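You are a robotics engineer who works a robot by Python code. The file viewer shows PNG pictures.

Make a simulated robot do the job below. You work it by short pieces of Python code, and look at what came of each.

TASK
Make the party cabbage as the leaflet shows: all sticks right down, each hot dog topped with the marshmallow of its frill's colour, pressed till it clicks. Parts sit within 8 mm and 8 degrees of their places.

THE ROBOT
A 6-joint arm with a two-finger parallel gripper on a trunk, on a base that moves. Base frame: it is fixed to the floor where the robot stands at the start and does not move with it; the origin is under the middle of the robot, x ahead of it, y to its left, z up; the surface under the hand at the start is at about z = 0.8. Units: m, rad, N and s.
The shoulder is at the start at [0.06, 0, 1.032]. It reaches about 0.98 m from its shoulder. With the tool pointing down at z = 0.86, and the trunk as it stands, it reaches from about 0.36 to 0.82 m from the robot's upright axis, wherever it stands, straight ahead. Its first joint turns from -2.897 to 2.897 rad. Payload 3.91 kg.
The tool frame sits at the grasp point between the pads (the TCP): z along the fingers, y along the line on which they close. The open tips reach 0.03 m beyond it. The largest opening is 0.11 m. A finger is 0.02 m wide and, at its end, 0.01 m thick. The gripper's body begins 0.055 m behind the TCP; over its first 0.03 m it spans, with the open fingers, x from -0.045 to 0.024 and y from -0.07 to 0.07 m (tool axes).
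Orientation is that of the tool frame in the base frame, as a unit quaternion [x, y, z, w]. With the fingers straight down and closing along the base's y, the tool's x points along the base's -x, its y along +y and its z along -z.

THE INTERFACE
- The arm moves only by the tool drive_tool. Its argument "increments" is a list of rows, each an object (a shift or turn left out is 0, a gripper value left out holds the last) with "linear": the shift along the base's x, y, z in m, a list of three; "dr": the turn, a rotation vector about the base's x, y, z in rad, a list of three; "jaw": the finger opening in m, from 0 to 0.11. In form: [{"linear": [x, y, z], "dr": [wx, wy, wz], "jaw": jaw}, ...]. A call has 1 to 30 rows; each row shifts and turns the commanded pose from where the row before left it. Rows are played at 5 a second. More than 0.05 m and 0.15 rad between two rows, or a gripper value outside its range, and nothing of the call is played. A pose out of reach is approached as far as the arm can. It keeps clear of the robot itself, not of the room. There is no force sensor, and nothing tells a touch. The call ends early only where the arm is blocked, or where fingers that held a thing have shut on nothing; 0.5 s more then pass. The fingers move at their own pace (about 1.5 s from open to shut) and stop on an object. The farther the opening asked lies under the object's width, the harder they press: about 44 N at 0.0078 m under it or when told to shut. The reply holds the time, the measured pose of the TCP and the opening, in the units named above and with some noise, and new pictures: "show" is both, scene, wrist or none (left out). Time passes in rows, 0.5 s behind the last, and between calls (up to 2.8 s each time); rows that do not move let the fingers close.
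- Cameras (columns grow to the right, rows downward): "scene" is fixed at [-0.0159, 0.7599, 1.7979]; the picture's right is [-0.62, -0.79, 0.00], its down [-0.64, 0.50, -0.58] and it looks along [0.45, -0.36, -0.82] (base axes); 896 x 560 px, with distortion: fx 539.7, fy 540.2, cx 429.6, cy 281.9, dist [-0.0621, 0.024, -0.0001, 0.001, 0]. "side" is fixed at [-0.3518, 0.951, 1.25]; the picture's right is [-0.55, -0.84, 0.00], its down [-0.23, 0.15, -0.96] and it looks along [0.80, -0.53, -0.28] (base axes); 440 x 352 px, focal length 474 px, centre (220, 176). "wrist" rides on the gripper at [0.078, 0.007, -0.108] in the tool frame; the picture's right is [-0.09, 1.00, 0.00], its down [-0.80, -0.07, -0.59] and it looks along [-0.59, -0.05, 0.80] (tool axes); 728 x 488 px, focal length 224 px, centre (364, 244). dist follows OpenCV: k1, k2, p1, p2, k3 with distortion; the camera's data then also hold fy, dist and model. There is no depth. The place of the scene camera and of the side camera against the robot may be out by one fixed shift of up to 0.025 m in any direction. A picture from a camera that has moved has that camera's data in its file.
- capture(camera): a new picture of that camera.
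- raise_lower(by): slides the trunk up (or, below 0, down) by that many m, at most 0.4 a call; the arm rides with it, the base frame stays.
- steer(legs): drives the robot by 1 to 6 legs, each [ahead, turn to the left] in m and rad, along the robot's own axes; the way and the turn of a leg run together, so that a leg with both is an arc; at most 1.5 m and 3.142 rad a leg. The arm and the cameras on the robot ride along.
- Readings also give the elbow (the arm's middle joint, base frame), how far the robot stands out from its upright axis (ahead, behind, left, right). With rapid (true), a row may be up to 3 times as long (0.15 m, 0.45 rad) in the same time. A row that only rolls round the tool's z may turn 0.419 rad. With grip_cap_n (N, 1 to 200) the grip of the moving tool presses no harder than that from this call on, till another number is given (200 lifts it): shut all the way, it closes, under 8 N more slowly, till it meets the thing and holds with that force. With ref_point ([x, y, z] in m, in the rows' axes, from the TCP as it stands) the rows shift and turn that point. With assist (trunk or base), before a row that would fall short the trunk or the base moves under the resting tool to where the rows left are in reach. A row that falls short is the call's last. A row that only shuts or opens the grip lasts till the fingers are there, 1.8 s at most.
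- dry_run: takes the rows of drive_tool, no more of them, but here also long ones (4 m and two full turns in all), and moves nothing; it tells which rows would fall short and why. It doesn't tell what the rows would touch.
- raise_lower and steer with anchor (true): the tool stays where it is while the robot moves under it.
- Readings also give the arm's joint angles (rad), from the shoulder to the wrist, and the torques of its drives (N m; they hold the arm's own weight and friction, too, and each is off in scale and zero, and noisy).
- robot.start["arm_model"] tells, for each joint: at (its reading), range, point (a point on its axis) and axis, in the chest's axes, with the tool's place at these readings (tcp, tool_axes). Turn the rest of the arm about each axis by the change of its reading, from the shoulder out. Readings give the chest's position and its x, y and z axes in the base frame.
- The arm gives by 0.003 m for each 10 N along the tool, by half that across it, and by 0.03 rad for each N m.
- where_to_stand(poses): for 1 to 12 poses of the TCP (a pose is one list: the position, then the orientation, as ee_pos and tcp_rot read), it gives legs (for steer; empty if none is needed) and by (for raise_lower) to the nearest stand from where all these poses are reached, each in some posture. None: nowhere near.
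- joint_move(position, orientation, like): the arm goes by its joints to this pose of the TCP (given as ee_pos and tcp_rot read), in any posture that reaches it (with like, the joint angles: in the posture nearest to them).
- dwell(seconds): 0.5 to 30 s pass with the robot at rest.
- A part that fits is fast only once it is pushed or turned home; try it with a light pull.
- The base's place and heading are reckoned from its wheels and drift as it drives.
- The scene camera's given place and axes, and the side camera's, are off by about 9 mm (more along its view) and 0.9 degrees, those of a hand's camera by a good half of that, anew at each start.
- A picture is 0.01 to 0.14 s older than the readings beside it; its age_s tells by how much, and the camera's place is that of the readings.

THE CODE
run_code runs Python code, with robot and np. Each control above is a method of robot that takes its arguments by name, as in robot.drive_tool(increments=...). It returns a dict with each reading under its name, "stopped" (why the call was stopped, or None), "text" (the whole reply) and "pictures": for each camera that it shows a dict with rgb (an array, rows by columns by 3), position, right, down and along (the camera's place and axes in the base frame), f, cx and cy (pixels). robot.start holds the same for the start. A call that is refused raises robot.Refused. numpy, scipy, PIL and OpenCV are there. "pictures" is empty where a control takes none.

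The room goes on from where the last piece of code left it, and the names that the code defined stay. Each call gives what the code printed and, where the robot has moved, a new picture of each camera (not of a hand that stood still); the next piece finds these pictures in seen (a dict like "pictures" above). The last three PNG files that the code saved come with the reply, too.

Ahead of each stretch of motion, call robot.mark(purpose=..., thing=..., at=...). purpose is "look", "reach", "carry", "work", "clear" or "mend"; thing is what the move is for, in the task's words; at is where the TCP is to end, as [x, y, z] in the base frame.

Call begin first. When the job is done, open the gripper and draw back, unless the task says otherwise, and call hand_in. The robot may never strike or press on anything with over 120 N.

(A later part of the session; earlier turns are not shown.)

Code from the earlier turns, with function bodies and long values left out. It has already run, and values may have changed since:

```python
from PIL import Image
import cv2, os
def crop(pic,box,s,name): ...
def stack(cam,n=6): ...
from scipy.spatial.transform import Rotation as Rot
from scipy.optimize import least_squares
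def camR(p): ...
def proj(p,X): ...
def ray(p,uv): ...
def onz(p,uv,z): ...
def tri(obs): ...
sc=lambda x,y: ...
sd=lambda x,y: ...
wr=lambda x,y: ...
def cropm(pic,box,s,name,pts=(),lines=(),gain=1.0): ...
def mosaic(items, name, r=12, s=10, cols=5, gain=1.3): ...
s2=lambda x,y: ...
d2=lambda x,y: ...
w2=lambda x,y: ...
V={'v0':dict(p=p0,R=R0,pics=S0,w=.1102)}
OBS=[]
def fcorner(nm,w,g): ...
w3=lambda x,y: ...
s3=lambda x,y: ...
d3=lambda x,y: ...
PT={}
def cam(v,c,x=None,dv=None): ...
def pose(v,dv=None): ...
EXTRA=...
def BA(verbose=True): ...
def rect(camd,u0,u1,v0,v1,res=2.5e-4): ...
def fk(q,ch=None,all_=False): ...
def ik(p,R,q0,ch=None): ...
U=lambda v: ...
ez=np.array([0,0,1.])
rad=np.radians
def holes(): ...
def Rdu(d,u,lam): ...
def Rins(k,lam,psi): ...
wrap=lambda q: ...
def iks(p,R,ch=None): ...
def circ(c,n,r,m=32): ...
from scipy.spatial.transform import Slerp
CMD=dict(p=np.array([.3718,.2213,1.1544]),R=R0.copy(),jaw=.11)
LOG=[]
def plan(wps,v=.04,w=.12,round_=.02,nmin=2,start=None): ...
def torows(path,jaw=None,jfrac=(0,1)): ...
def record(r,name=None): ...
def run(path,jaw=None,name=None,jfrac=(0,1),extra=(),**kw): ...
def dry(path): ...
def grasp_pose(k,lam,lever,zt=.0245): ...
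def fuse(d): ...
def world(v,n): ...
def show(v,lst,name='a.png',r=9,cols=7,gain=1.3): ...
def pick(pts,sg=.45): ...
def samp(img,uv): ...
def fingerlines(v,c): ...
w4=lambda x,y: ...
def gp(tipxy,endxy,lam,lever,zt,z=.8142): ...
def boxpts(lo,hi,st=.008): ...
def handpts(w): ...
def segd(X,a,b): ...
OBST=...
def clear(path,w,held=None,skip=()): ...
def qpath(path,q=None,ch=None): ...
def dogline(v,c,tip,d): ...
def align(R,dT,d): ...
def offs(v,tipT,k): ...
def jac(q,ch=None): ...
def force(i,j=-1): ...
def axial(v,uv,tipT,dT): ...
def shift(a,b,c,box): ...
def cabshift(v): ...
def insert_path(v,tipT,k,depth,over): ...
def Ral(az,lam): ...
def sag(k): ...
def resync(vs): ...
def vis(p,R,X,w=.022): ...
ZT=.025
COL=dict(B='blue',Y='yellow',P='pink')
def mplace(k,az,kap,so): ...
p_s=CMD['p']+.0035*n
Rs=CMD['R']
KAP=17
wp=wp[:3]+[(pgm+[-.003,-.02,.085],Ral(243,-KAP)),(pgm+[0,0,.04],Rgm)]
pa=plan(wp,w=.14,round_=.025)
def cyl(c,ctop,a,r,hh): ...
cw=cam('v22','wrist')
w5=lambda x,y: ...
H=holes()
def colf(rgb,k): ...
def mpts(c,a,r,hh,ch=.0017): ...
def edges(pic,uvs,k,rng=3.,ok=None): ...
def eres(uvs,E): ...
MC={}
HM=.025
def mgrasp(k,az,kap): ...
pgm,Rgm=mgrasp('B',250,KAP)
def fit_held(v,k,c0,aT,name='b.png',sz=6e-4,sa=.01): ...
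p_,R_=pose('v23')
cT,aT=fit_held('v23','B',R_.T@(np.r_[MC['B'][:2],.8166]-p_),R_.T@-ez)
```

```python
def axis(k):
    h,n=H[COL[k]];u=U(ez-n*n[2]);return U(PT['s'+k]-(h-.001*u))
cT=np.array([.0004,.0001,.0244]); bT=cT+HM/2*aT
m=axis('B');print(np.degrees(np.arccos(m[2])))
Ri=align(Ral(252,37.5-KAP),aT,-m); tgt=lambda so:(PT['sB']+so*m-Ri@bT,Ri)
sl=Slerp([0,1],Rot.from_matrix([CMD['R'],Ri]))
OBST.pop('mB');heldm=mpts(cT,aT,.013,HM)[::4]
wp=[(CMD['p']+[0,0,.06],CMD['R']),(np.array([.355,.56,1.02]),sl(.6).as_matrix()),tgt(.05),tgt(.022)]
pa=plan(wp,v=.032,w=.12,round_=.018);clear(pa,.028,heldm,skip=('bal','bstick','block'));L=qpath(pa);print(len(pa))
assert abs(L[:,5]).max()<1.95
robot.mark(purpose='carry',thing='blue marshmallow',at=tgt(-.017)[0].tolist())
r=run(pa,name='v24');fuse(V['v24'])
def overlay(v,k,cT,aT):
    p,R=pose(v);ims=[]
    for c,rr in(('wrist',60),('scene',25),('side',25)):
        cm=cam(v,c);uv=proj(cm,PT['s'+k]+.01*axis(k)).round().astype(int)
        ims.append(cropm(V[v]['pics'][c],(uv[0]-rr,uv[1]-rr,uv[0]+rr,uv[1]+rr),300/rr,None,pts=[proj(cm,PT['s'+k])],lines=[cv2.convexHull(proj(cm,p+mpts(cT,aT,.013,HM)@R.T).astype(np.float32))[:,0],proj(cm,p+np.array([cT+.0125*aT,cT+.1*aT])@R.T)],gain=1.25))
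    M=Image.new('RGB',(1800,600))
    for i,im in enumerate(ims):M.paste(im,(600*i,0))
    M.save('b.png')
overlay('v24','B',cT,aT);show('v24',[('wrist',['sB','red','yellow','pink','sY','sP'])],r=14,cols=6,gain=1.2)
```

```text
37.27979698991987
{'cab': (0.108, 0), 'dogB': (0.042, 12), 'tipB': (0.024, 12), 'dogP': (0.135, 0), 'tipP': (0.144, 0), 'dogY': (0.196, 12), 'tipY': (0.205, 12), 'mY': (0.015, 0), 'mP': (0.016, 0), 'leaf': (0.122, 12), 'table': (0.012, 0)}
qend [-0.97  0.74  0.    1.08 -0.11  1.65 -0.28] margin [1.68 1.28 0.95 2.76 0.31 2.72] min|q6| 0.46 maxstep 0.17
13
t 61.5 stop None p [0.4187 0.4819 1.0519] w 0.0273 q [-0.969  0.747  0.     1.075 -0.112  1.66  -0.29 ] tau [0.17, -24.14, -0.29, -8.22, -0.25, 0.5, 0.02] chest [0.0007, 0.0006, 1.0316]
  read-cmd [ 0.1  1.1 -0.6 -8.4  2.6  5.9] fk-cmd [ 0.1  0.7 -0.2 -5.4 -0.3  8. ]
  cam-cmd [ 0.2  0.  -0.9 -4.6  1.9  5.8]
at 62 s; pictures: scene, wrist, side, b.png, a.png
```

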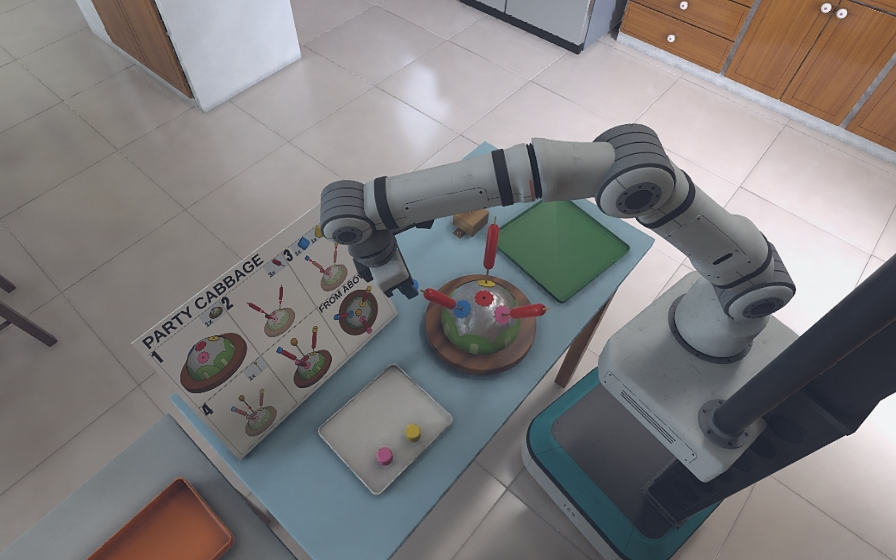

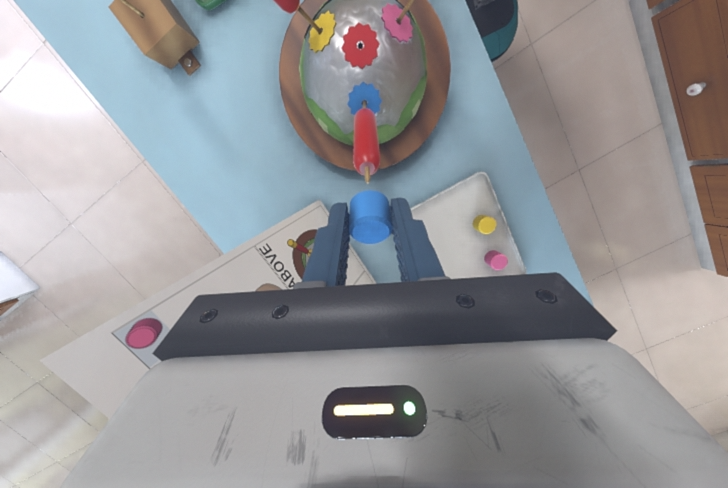

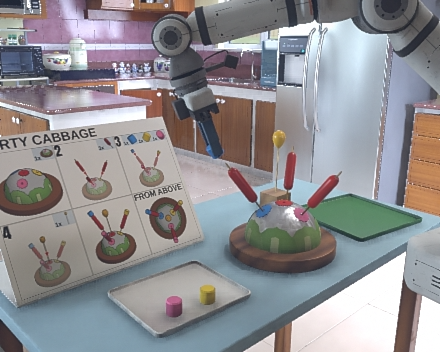

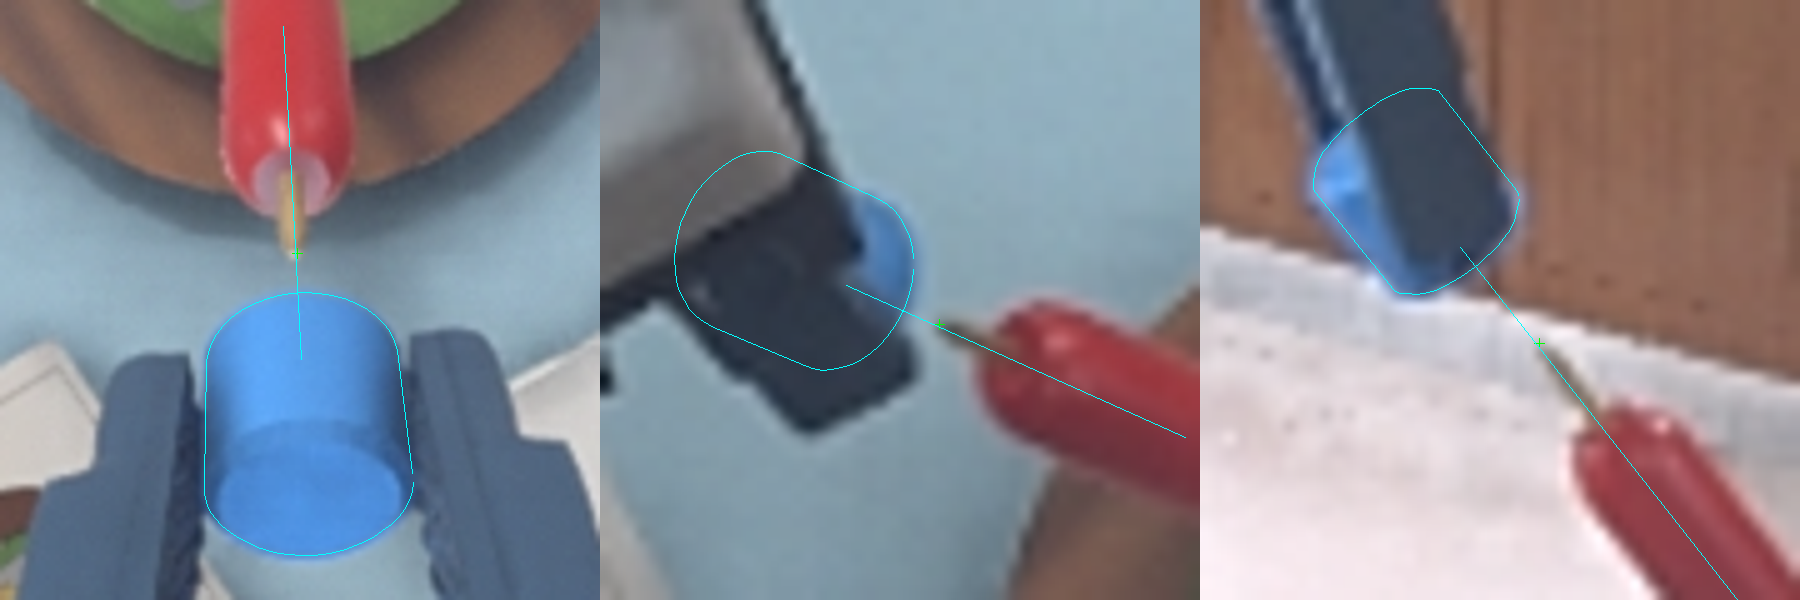

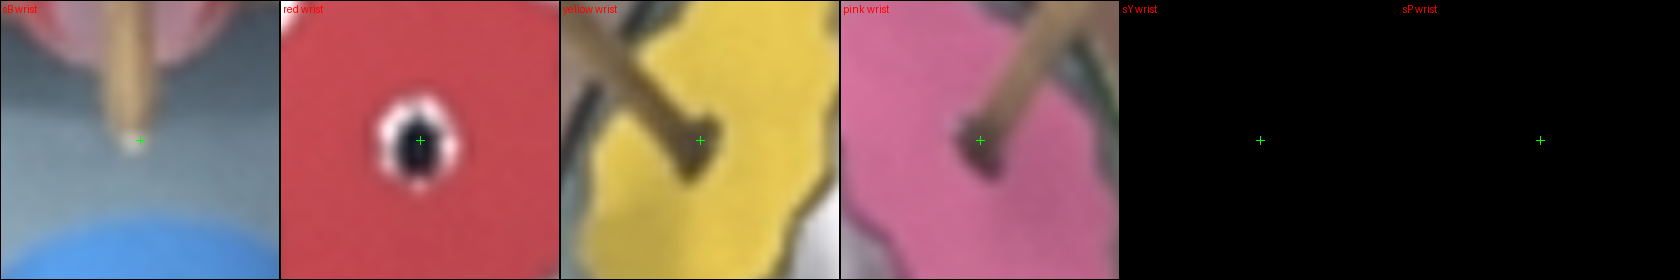

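```python
pick([(133,147,.4),(418,143,.3),(699,150,.4),(980,148,.4)]);BA(False);H=holes()
def moffs(v,k,bT):
    p,R=pose(v);m=axis(k);e=p+R@bT-PT['s'+k];y=R[:,1];u=np.cross(y,m);print('along',round(e@m*1e3,2),'lat y',round(e@y*1e3,2),'lat u',round(e@u*1e3,2),'u',u.round(2),'ang',np.degrees(np.arccos(min(1,-(R@aT)@m))).round(2));return e-(e@m)*m,e@m
e,a=moffs('v24','B',bT);m=axis('B');assert np.linalg.norm(e)<.002
b=CMD['p']-e-a*m;i0=len(LOG)-1
robot.mark(purpose='work',thing='blue marshmallow',at=(b-.018*m).tolist())
r=run([(b+s*m,CMD['R']) for s in(.018,.011,.005,.001,-.002,-.005,-.008)],name='v25');fuse(V['v25']);moffs('v25','B',bT);print(force(i0)@-m);overlay('v25','B',cT,aT)
```

```text
along 21.91 lat y 0.26 lat u 0.1 u [ 0.24  0.76 -0.61] ang 0.54
t 63.2 stop None p [0.4126 0.4642 1.0299] w 0.0273 q [-0.96   0.71   0.     1.206 -0.113  1.566 -0.286] tau [0.63, -22.73, 0.23, -7.76, -0.24, 0.34, -0.09] chest [0.0004, 0.0005, 1.0316]
  read-cmd [-0.9  0.9  1.1 -4.2  0.8  7.6] fk-cmd [-0.2  0.9  0.1 -5.1  0.5  5.6]
  cam-cmd [-1.4  1.3  0.9 -5.3  1.   6. ]
along -6.92 lat y 0.95 lat u -0.34 u [ 0.24  0.76 -0.61] ang 0.47
dtau [ 0.46  1.41  0.46  0.01 -0.16 -0.11] F [ 0.4 -0.1 -2.2]
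1.7120618883410768
at 63 s; pictures: scene, wrist, side, b.png
```

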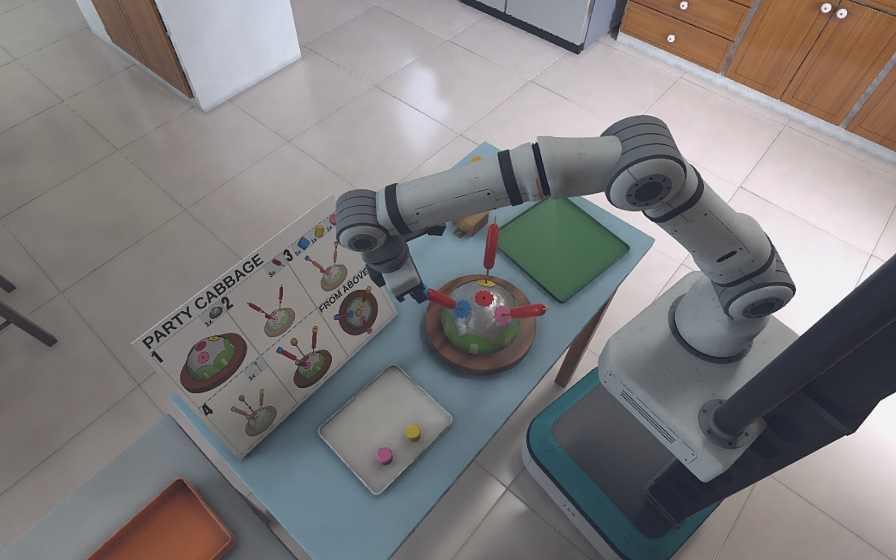

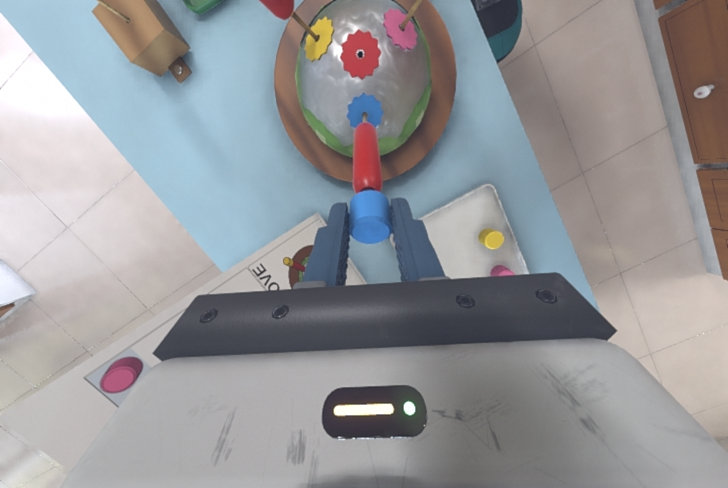

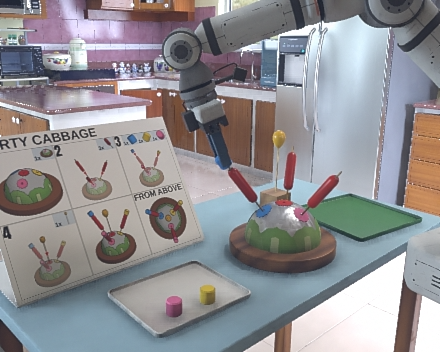

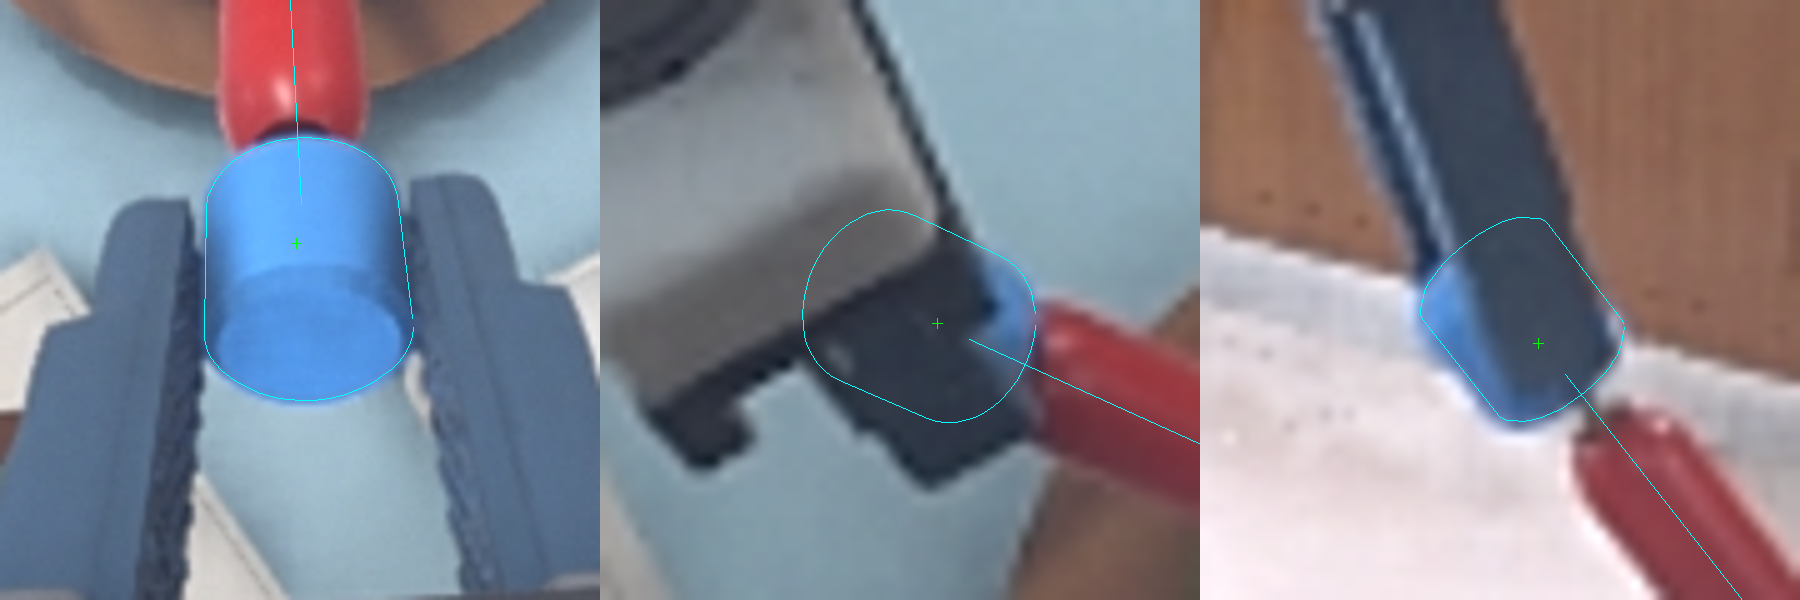

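```python
i0=len(LOG)-1;b=b-.0005*CMD['R'][:,1]
r=run([(b+s*m,CMD['R']) for s in(-.011,-.014,-.017,-.0195,-.022,-.024)],name='v26');fuse(V['v26']);moffs('v26','B',bT);print(force(i0)@-m);overlay('v26','B',cT,aT);cabshift('v26');print(shift('v25','v26','wrist',(352,205,390,250)))
```

```text
t 64.6 stop None p [0.4116 0.4573 1.0213] w 0.0273 q [-0.956  0.695  0.     1.253 -0.113  1.529 -0.286] tau [2.8, -15.62, 0.07, -2.43, -0.56, 1.05, -0.07] chest [0.0001, 0.0006, 1.0318]
  read-cmd [ 0.6  3.4  5.2 -0.1 -1.5  6.6] fk-cmd [ 0.2  3.9  5.5 -0.4 -1.1  5.5]
  cam-cmd [ 0.7  5.2  5.7  0.8 -1.7  4.9]
along -16.98 lat y 0.34 lat u -0.45 u [ 0.24  0.76 -0.61] ang 0.44
dtau [ 2.17  7.11  5.33 -0.32  0.71  0.02] F [ -1.7  -8.  -11.6]
14.135820107948204
cab shift px (array([ 0.02, -0.11], dtype=float32), 0.982) (array([ 0.05, -0.09], dtype=float32), 0.982)
(array([-0.02,  0.  ], dtype=float32), 0.997)
at 65 s; pictures: scene, wrist, side, b.png
```

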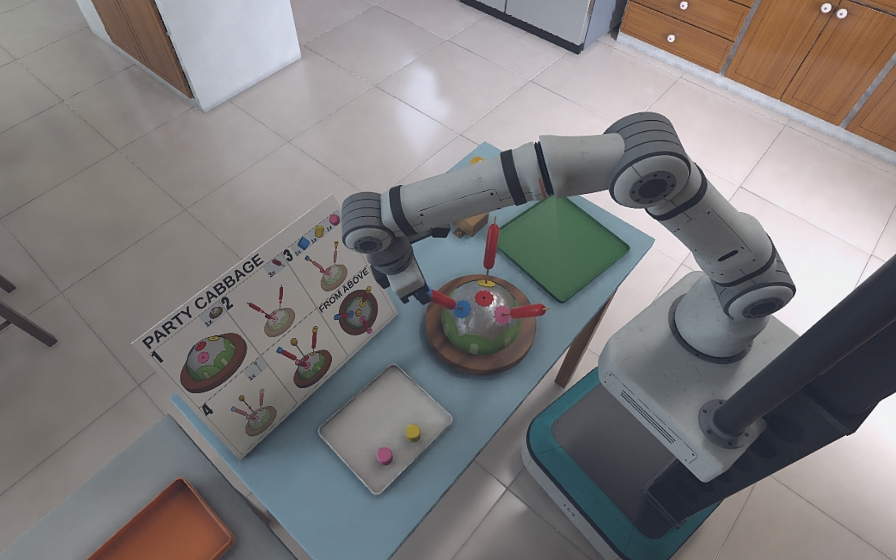

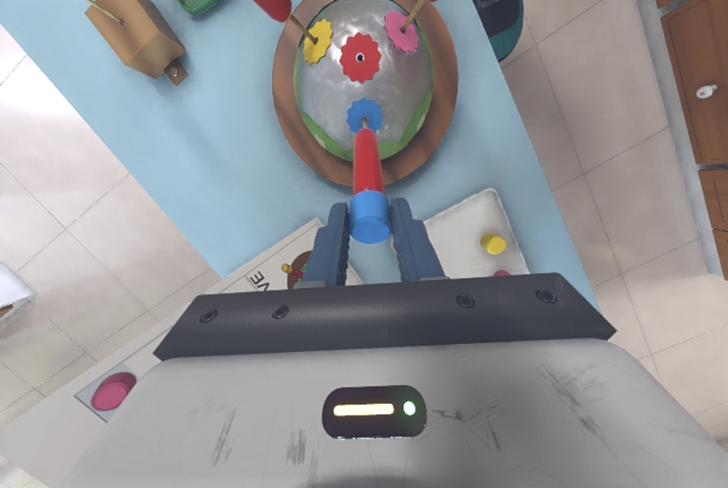

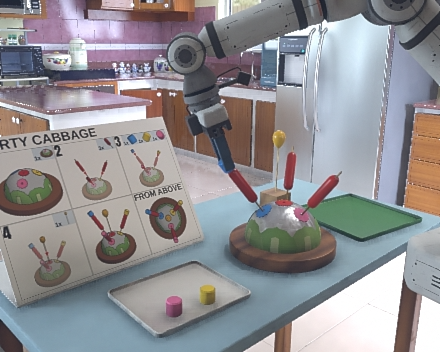

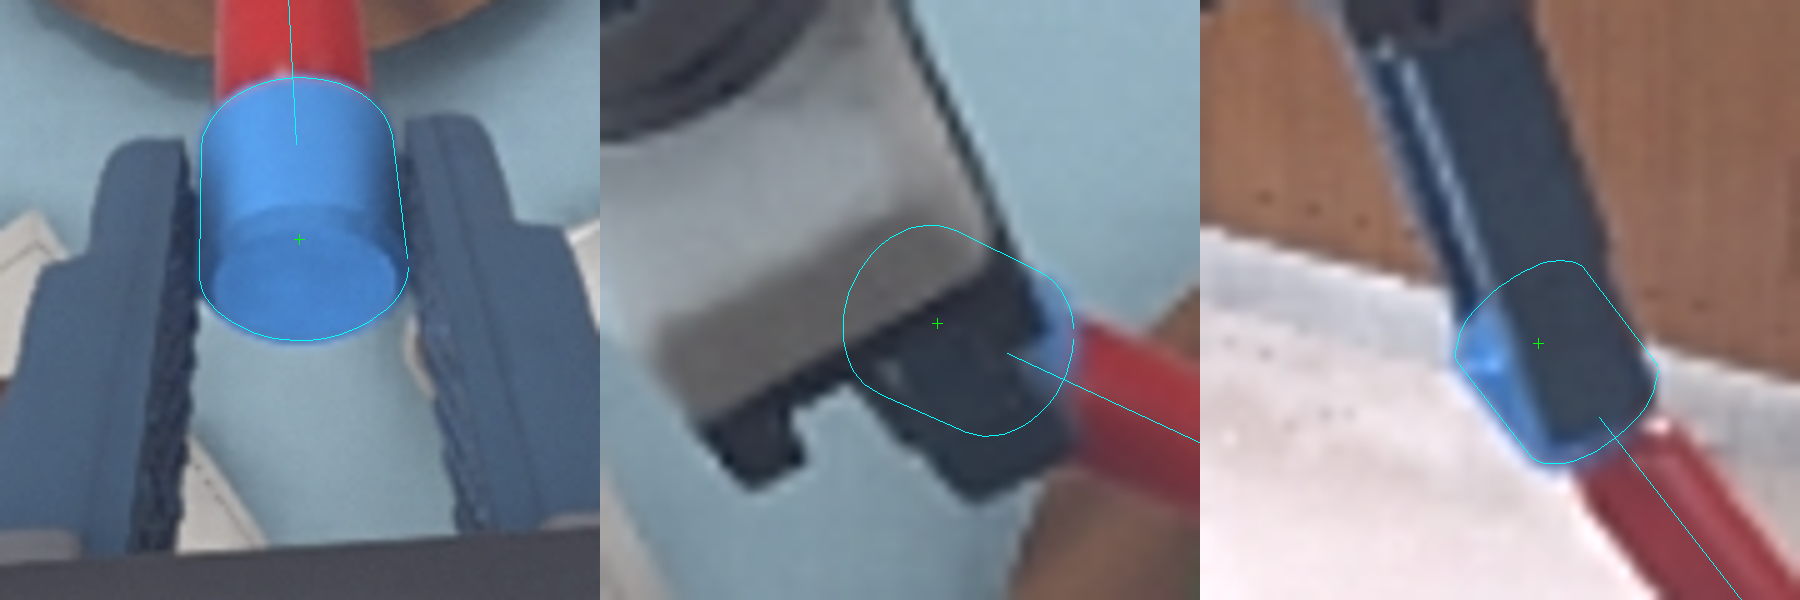

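```python
r=run([(b+s*m,CMD['R']) for s in(-.02,-.015,-.012)],name='v27');fuse(V['v27']);moffs('v27','B',bT);print(force(i0)@-m)
def lowend(v,k,c):
    h=H[COL[k]][0];m=axis(k);cm=cam(v,c);a=V[v]['pics'][c]['rgb'].astype(float);f=(a[...,0]-a[...,1])/(a.sum(2)+1)
    ss=np.arange(.012,.055,.0002);pr=samp(f,proj(cm,PT['s'+k]-(.1378-ss)[:,None]*m));th=(pr[-30:].mean()+pr.min())/2
    return round(ss[np.where(pr<th)[0].max()]*1e3,1)
for v in('v24','v26','v27'):print(v,lowend(v,'B','side'),lowend(v,'B','scene'))
def pair(vs,c,box,s,name):
    ims=[cropm(V[v]['pics'][c],box,s,None,gain=1.2) for v in vs];M=Image.new('RGB',(sum(i.width for i in ims),ims[0].height))
    for i,im in enumerate(ims):M.paste(im,(i*im.width,0))
    M.save(name)
pair(['v26','v27'],'side',(210,145,280,225),10,'a.png');pair(['v26','v27'],'wrist',(330,90,410,250),6,'b.png')
```

```text
t 65.6 stop None p [0.4129 0.4618 1.0261] w 0.0273 q [-0.958  0.705  0.     1.223 -0.115  1.553 -0.286] tau [0.06, -23.2, 0.33, -7.38, -0.18, 0.42, -0.04] chest [0.0006, 0.0006, 1.0315]
  read-cmd [-0.3  1.   0.5 -6.1 -0.5  6.3] fk-cmd [ 0.2  0.7  0.3 -5.1 -1.2  5.7]
  cam-cmd [ 0.2  0.5 -0.1 -5.1  0.8  4.1]
along -11.25 lat y -0.39 lat u -0.13 u [ 0.24  0.76 -0.61] ang 0.51
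dtau [-0.57 -0.47  0.38  0.06  0.08  0.05] F [-0.8 -0.1  0.1]
0.07997591257026665
v24 29.2 22.8
v26 28.8 21.8
v27 29.2 22.8
at 66 s; pictures: scene, wrist, side, a.png, b.png
```

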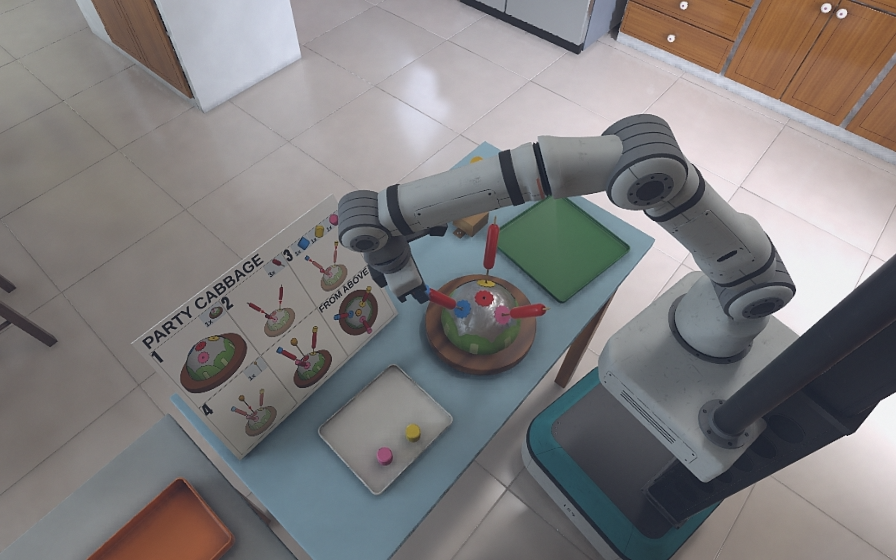

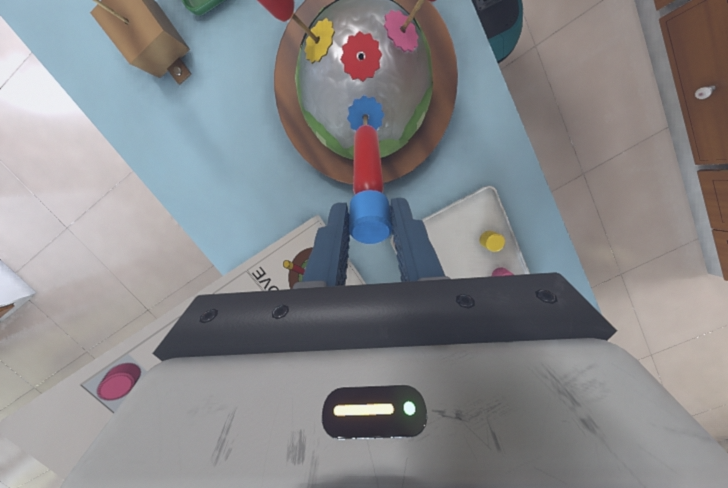

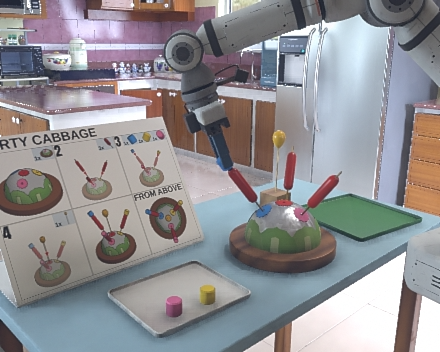

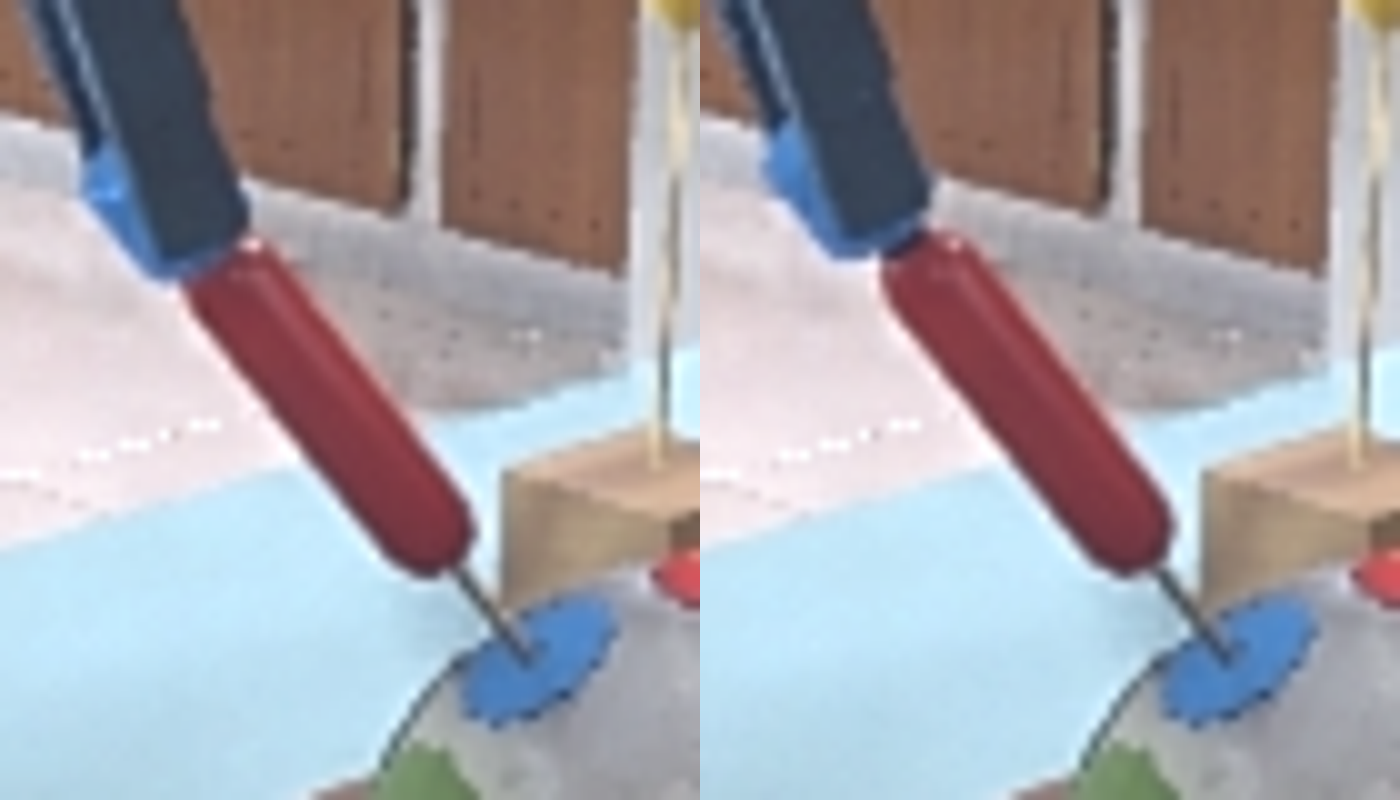

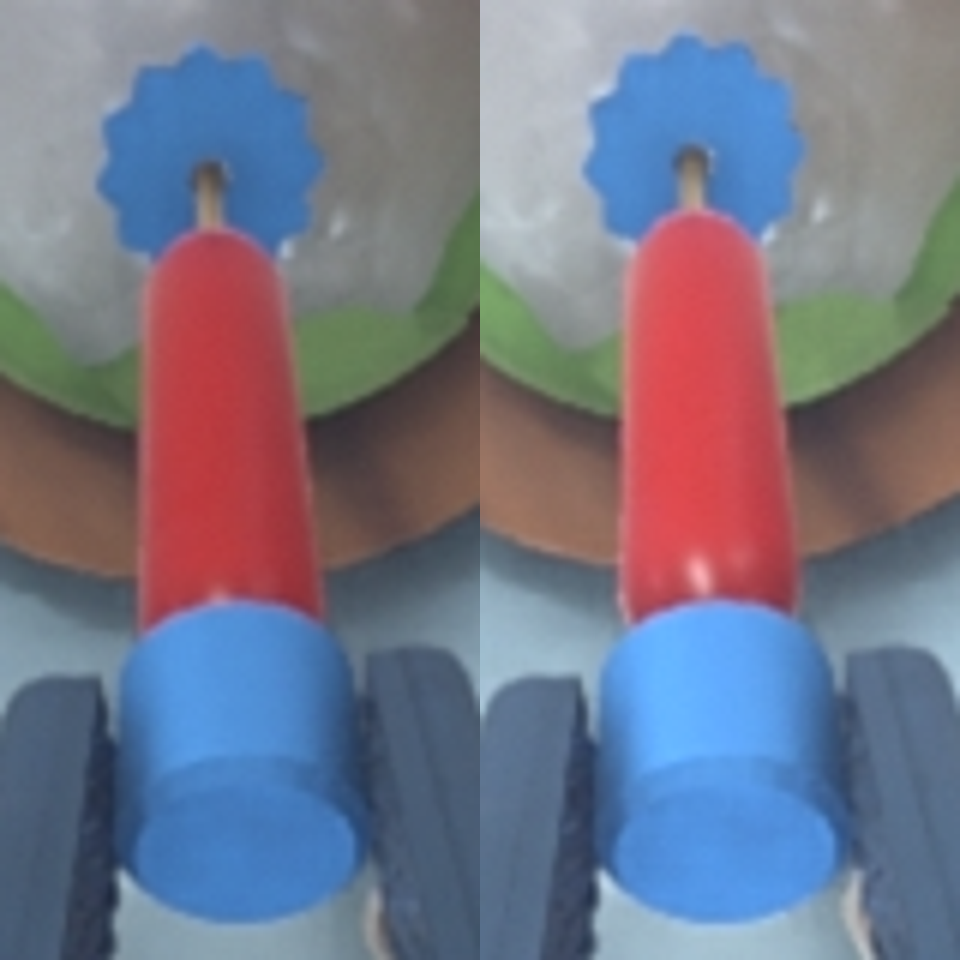

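```python
robot.mark(purpose='work',thing='blue marshmallow',at=(b-.018*m).tolist())
r=run([(b+s*m,CMD['R']) for s in(-.007,0,.003,.003,-.001,-.006,-.012,-.017,-.021,-.025,-.028,-.030)],name='v28',grip_cap_n=40);fuse(V['v28']);moffs('v28','B',bT);print(force(i0)@-m);cabshift('v28');print(shift('v25','v28','wrist',(352,205,390,250)),lowend('v28','B','side'))
pair(['v26','v28'],'side',(210,145,280,225),10,'a.png');pair(['v26','v28'],'wrist',(330,90,410,250),6,'b.png')
```

```text
t 68.2 stop None p [0.4105 0.457  1.0213] w 0.0268 q [-0.956  0.688  0.     1.264 -0.112  1.518 -0.286] tau [3.33, -10.71, -0.02, 3.14, -0.81, 1.96, 0.05] chest [0.0, 0.0009, 1.0318]
  read-cmd [ 0.6  6.6 10.   5.  -5.1  6.9] fk-cmd [ 0.5  6.9 10.4  6.1 -4.   6.3]
  cam-cmd [-0.8  7.6 10.8  6.5 -4.1  5.3]
along -17.44 lat y 1.52 lat u -1.07 u [ 0.24  0.76 -0.61] ang 0.68
dtau [ 2.7  12.02 10.9  -0.57  1.62  0.14] F [ -4.9 -15.6 -20.9]
26.540532229403144
cab shift px (array([ 0.03, -0.11], dtype=float32), 0.982) (array([ 0.05, -0.09], dtype=float32), 0.982)
(array([ 0.02, -0.02], dtype=float32), 0.997) 28.6
at 68 s; pictures: scene, wrist, side, a.png, b.png
```

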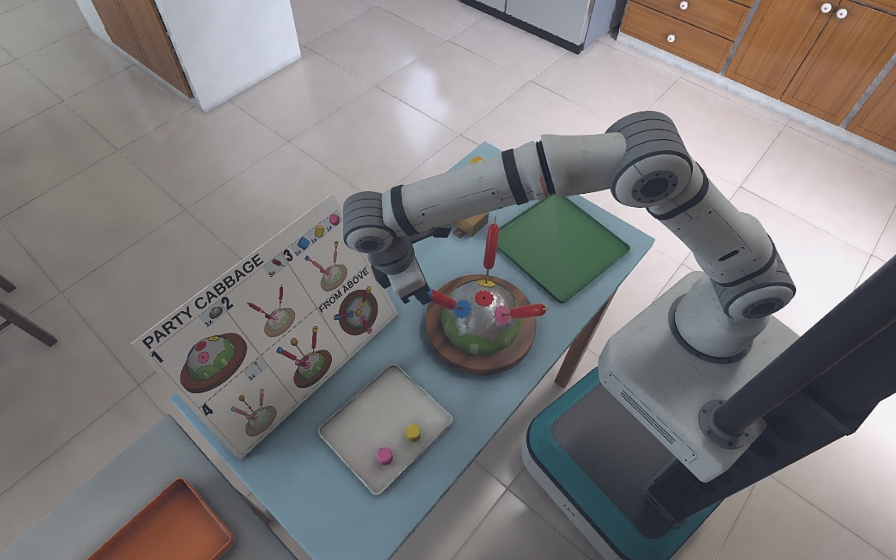

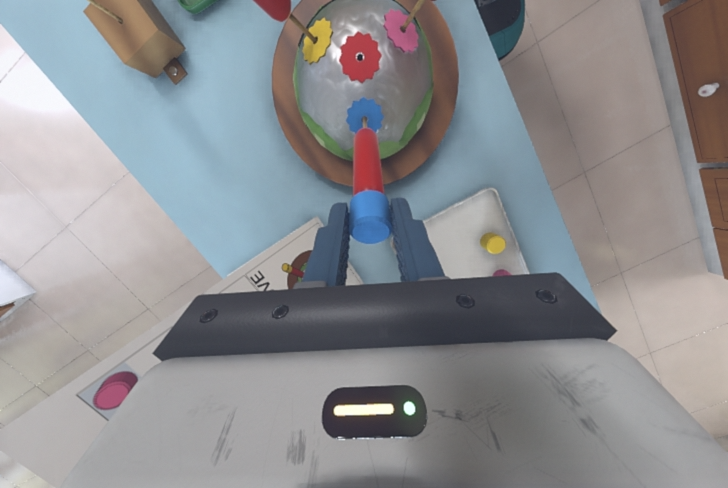

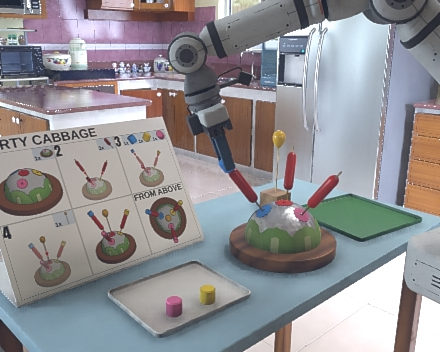

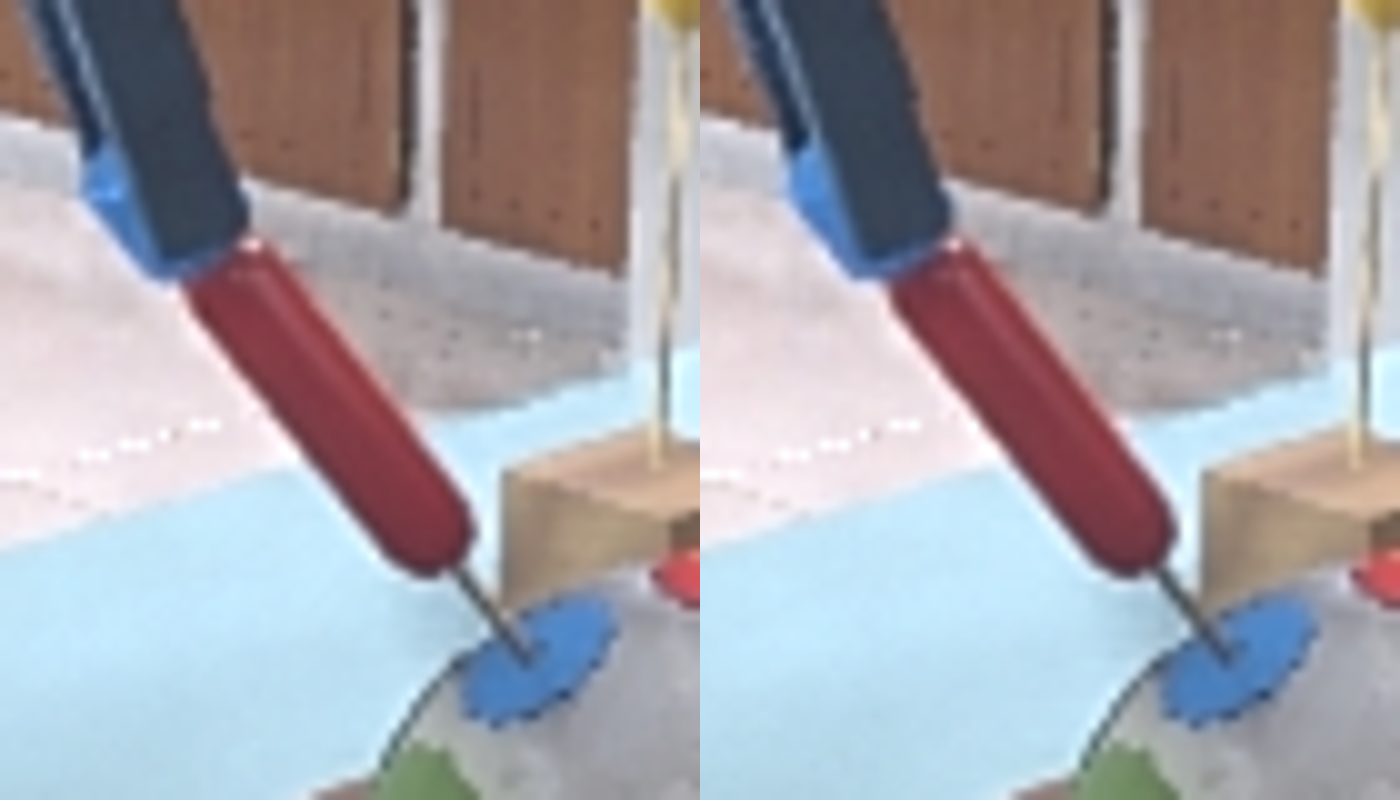

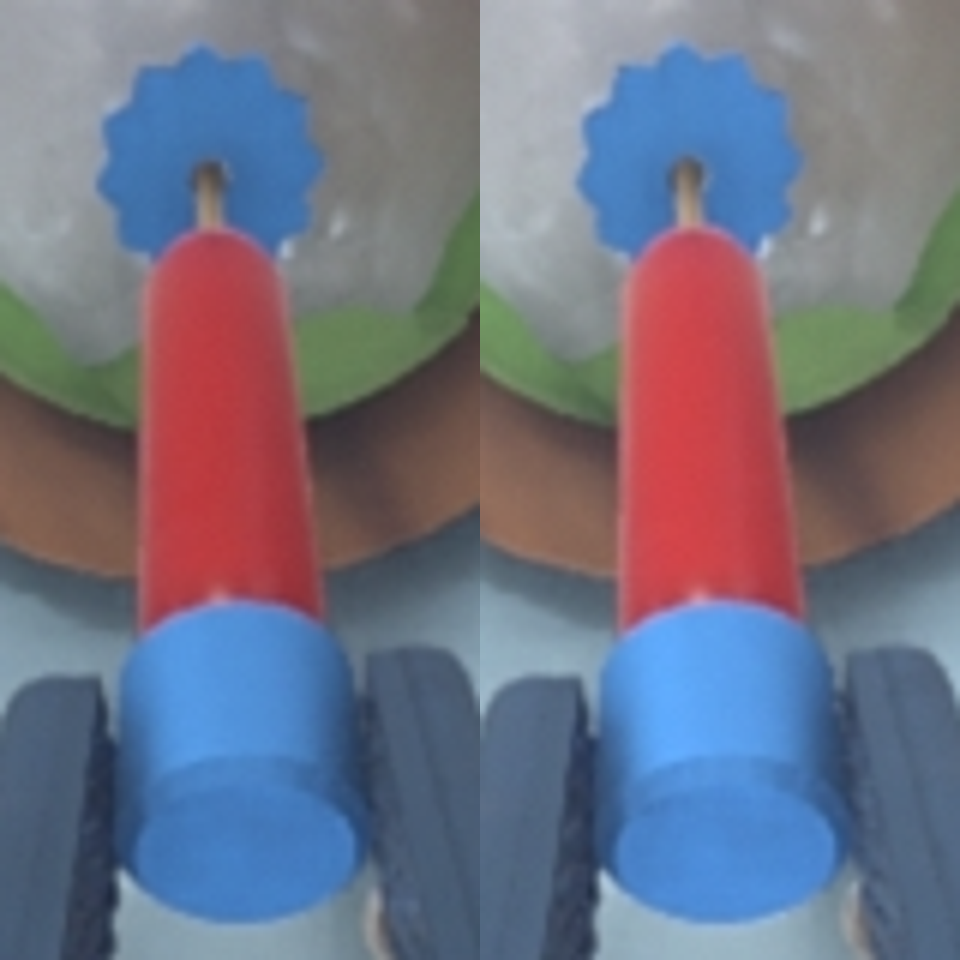

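```python
def tilt(k,p,R,deg):
    h,n=H[COL[k]];piv=h-.023*n;Q=Rot.from_rotvec(U(np.cross(n,ez))*rad(deg)).as_matrix();return piv+Q@(p-piv),Q@R
Rb=CMD['R'].copy()
r=run([tilt('B',b+s*m,Rb,t) for s,t in((-.026,.2),(-.021,.7),(-.018,1.2),(-.016,1.2),(-.014,1.2))],name='v29');fuse(V['v29']);moffs('v29','B',bT);print(force(i0)@-m)
for v in('v24','v28','v29'):print(v,lowend(v,'B','side'),lowend(v,'B','scene'))
pair(['v28','v29'],'side',(210,145,280,225),10,'a.png');pair(['v28','v29'],'wrist',(330,90,410,250),6,'b.png')
```

```text
t 69.5 stop None p [0.4096 0.4568 1.0254] w 0.0268 q [-0.955  0.681  0.     1.262 -0.108  1.518 -0.286] tau [0.86, -22.81, -0.27, -8.09, -0.5, 0.45, -0.08] chest [0.0004, 0.0005, 1.0316]
  read-cmd [-2.3  0.2 -0.8 -5.   0.3  2.5] fk-cmd [-1.   0.9 -0.2 -4.4  0.1  3.8]
  cam-cmd [ 0.2  0.2  0.8 -3.3 -1.   1.2]
along -13.86 lat y 0.62 lat u -3.42 u [ 0.24  0.76 -0.61] ang 1.1
dtau [ 0.23 -0.08 -0.33 -0.26  0.11  0.01] F [ 0.6 -0.6  0.8]
-0.34857097936026826
v24 29.2 22.8
v28 28.6 21.4
v29 32.2 23.6
at 70 s; pictures: scene, wrist, side, a.png, b.png
```

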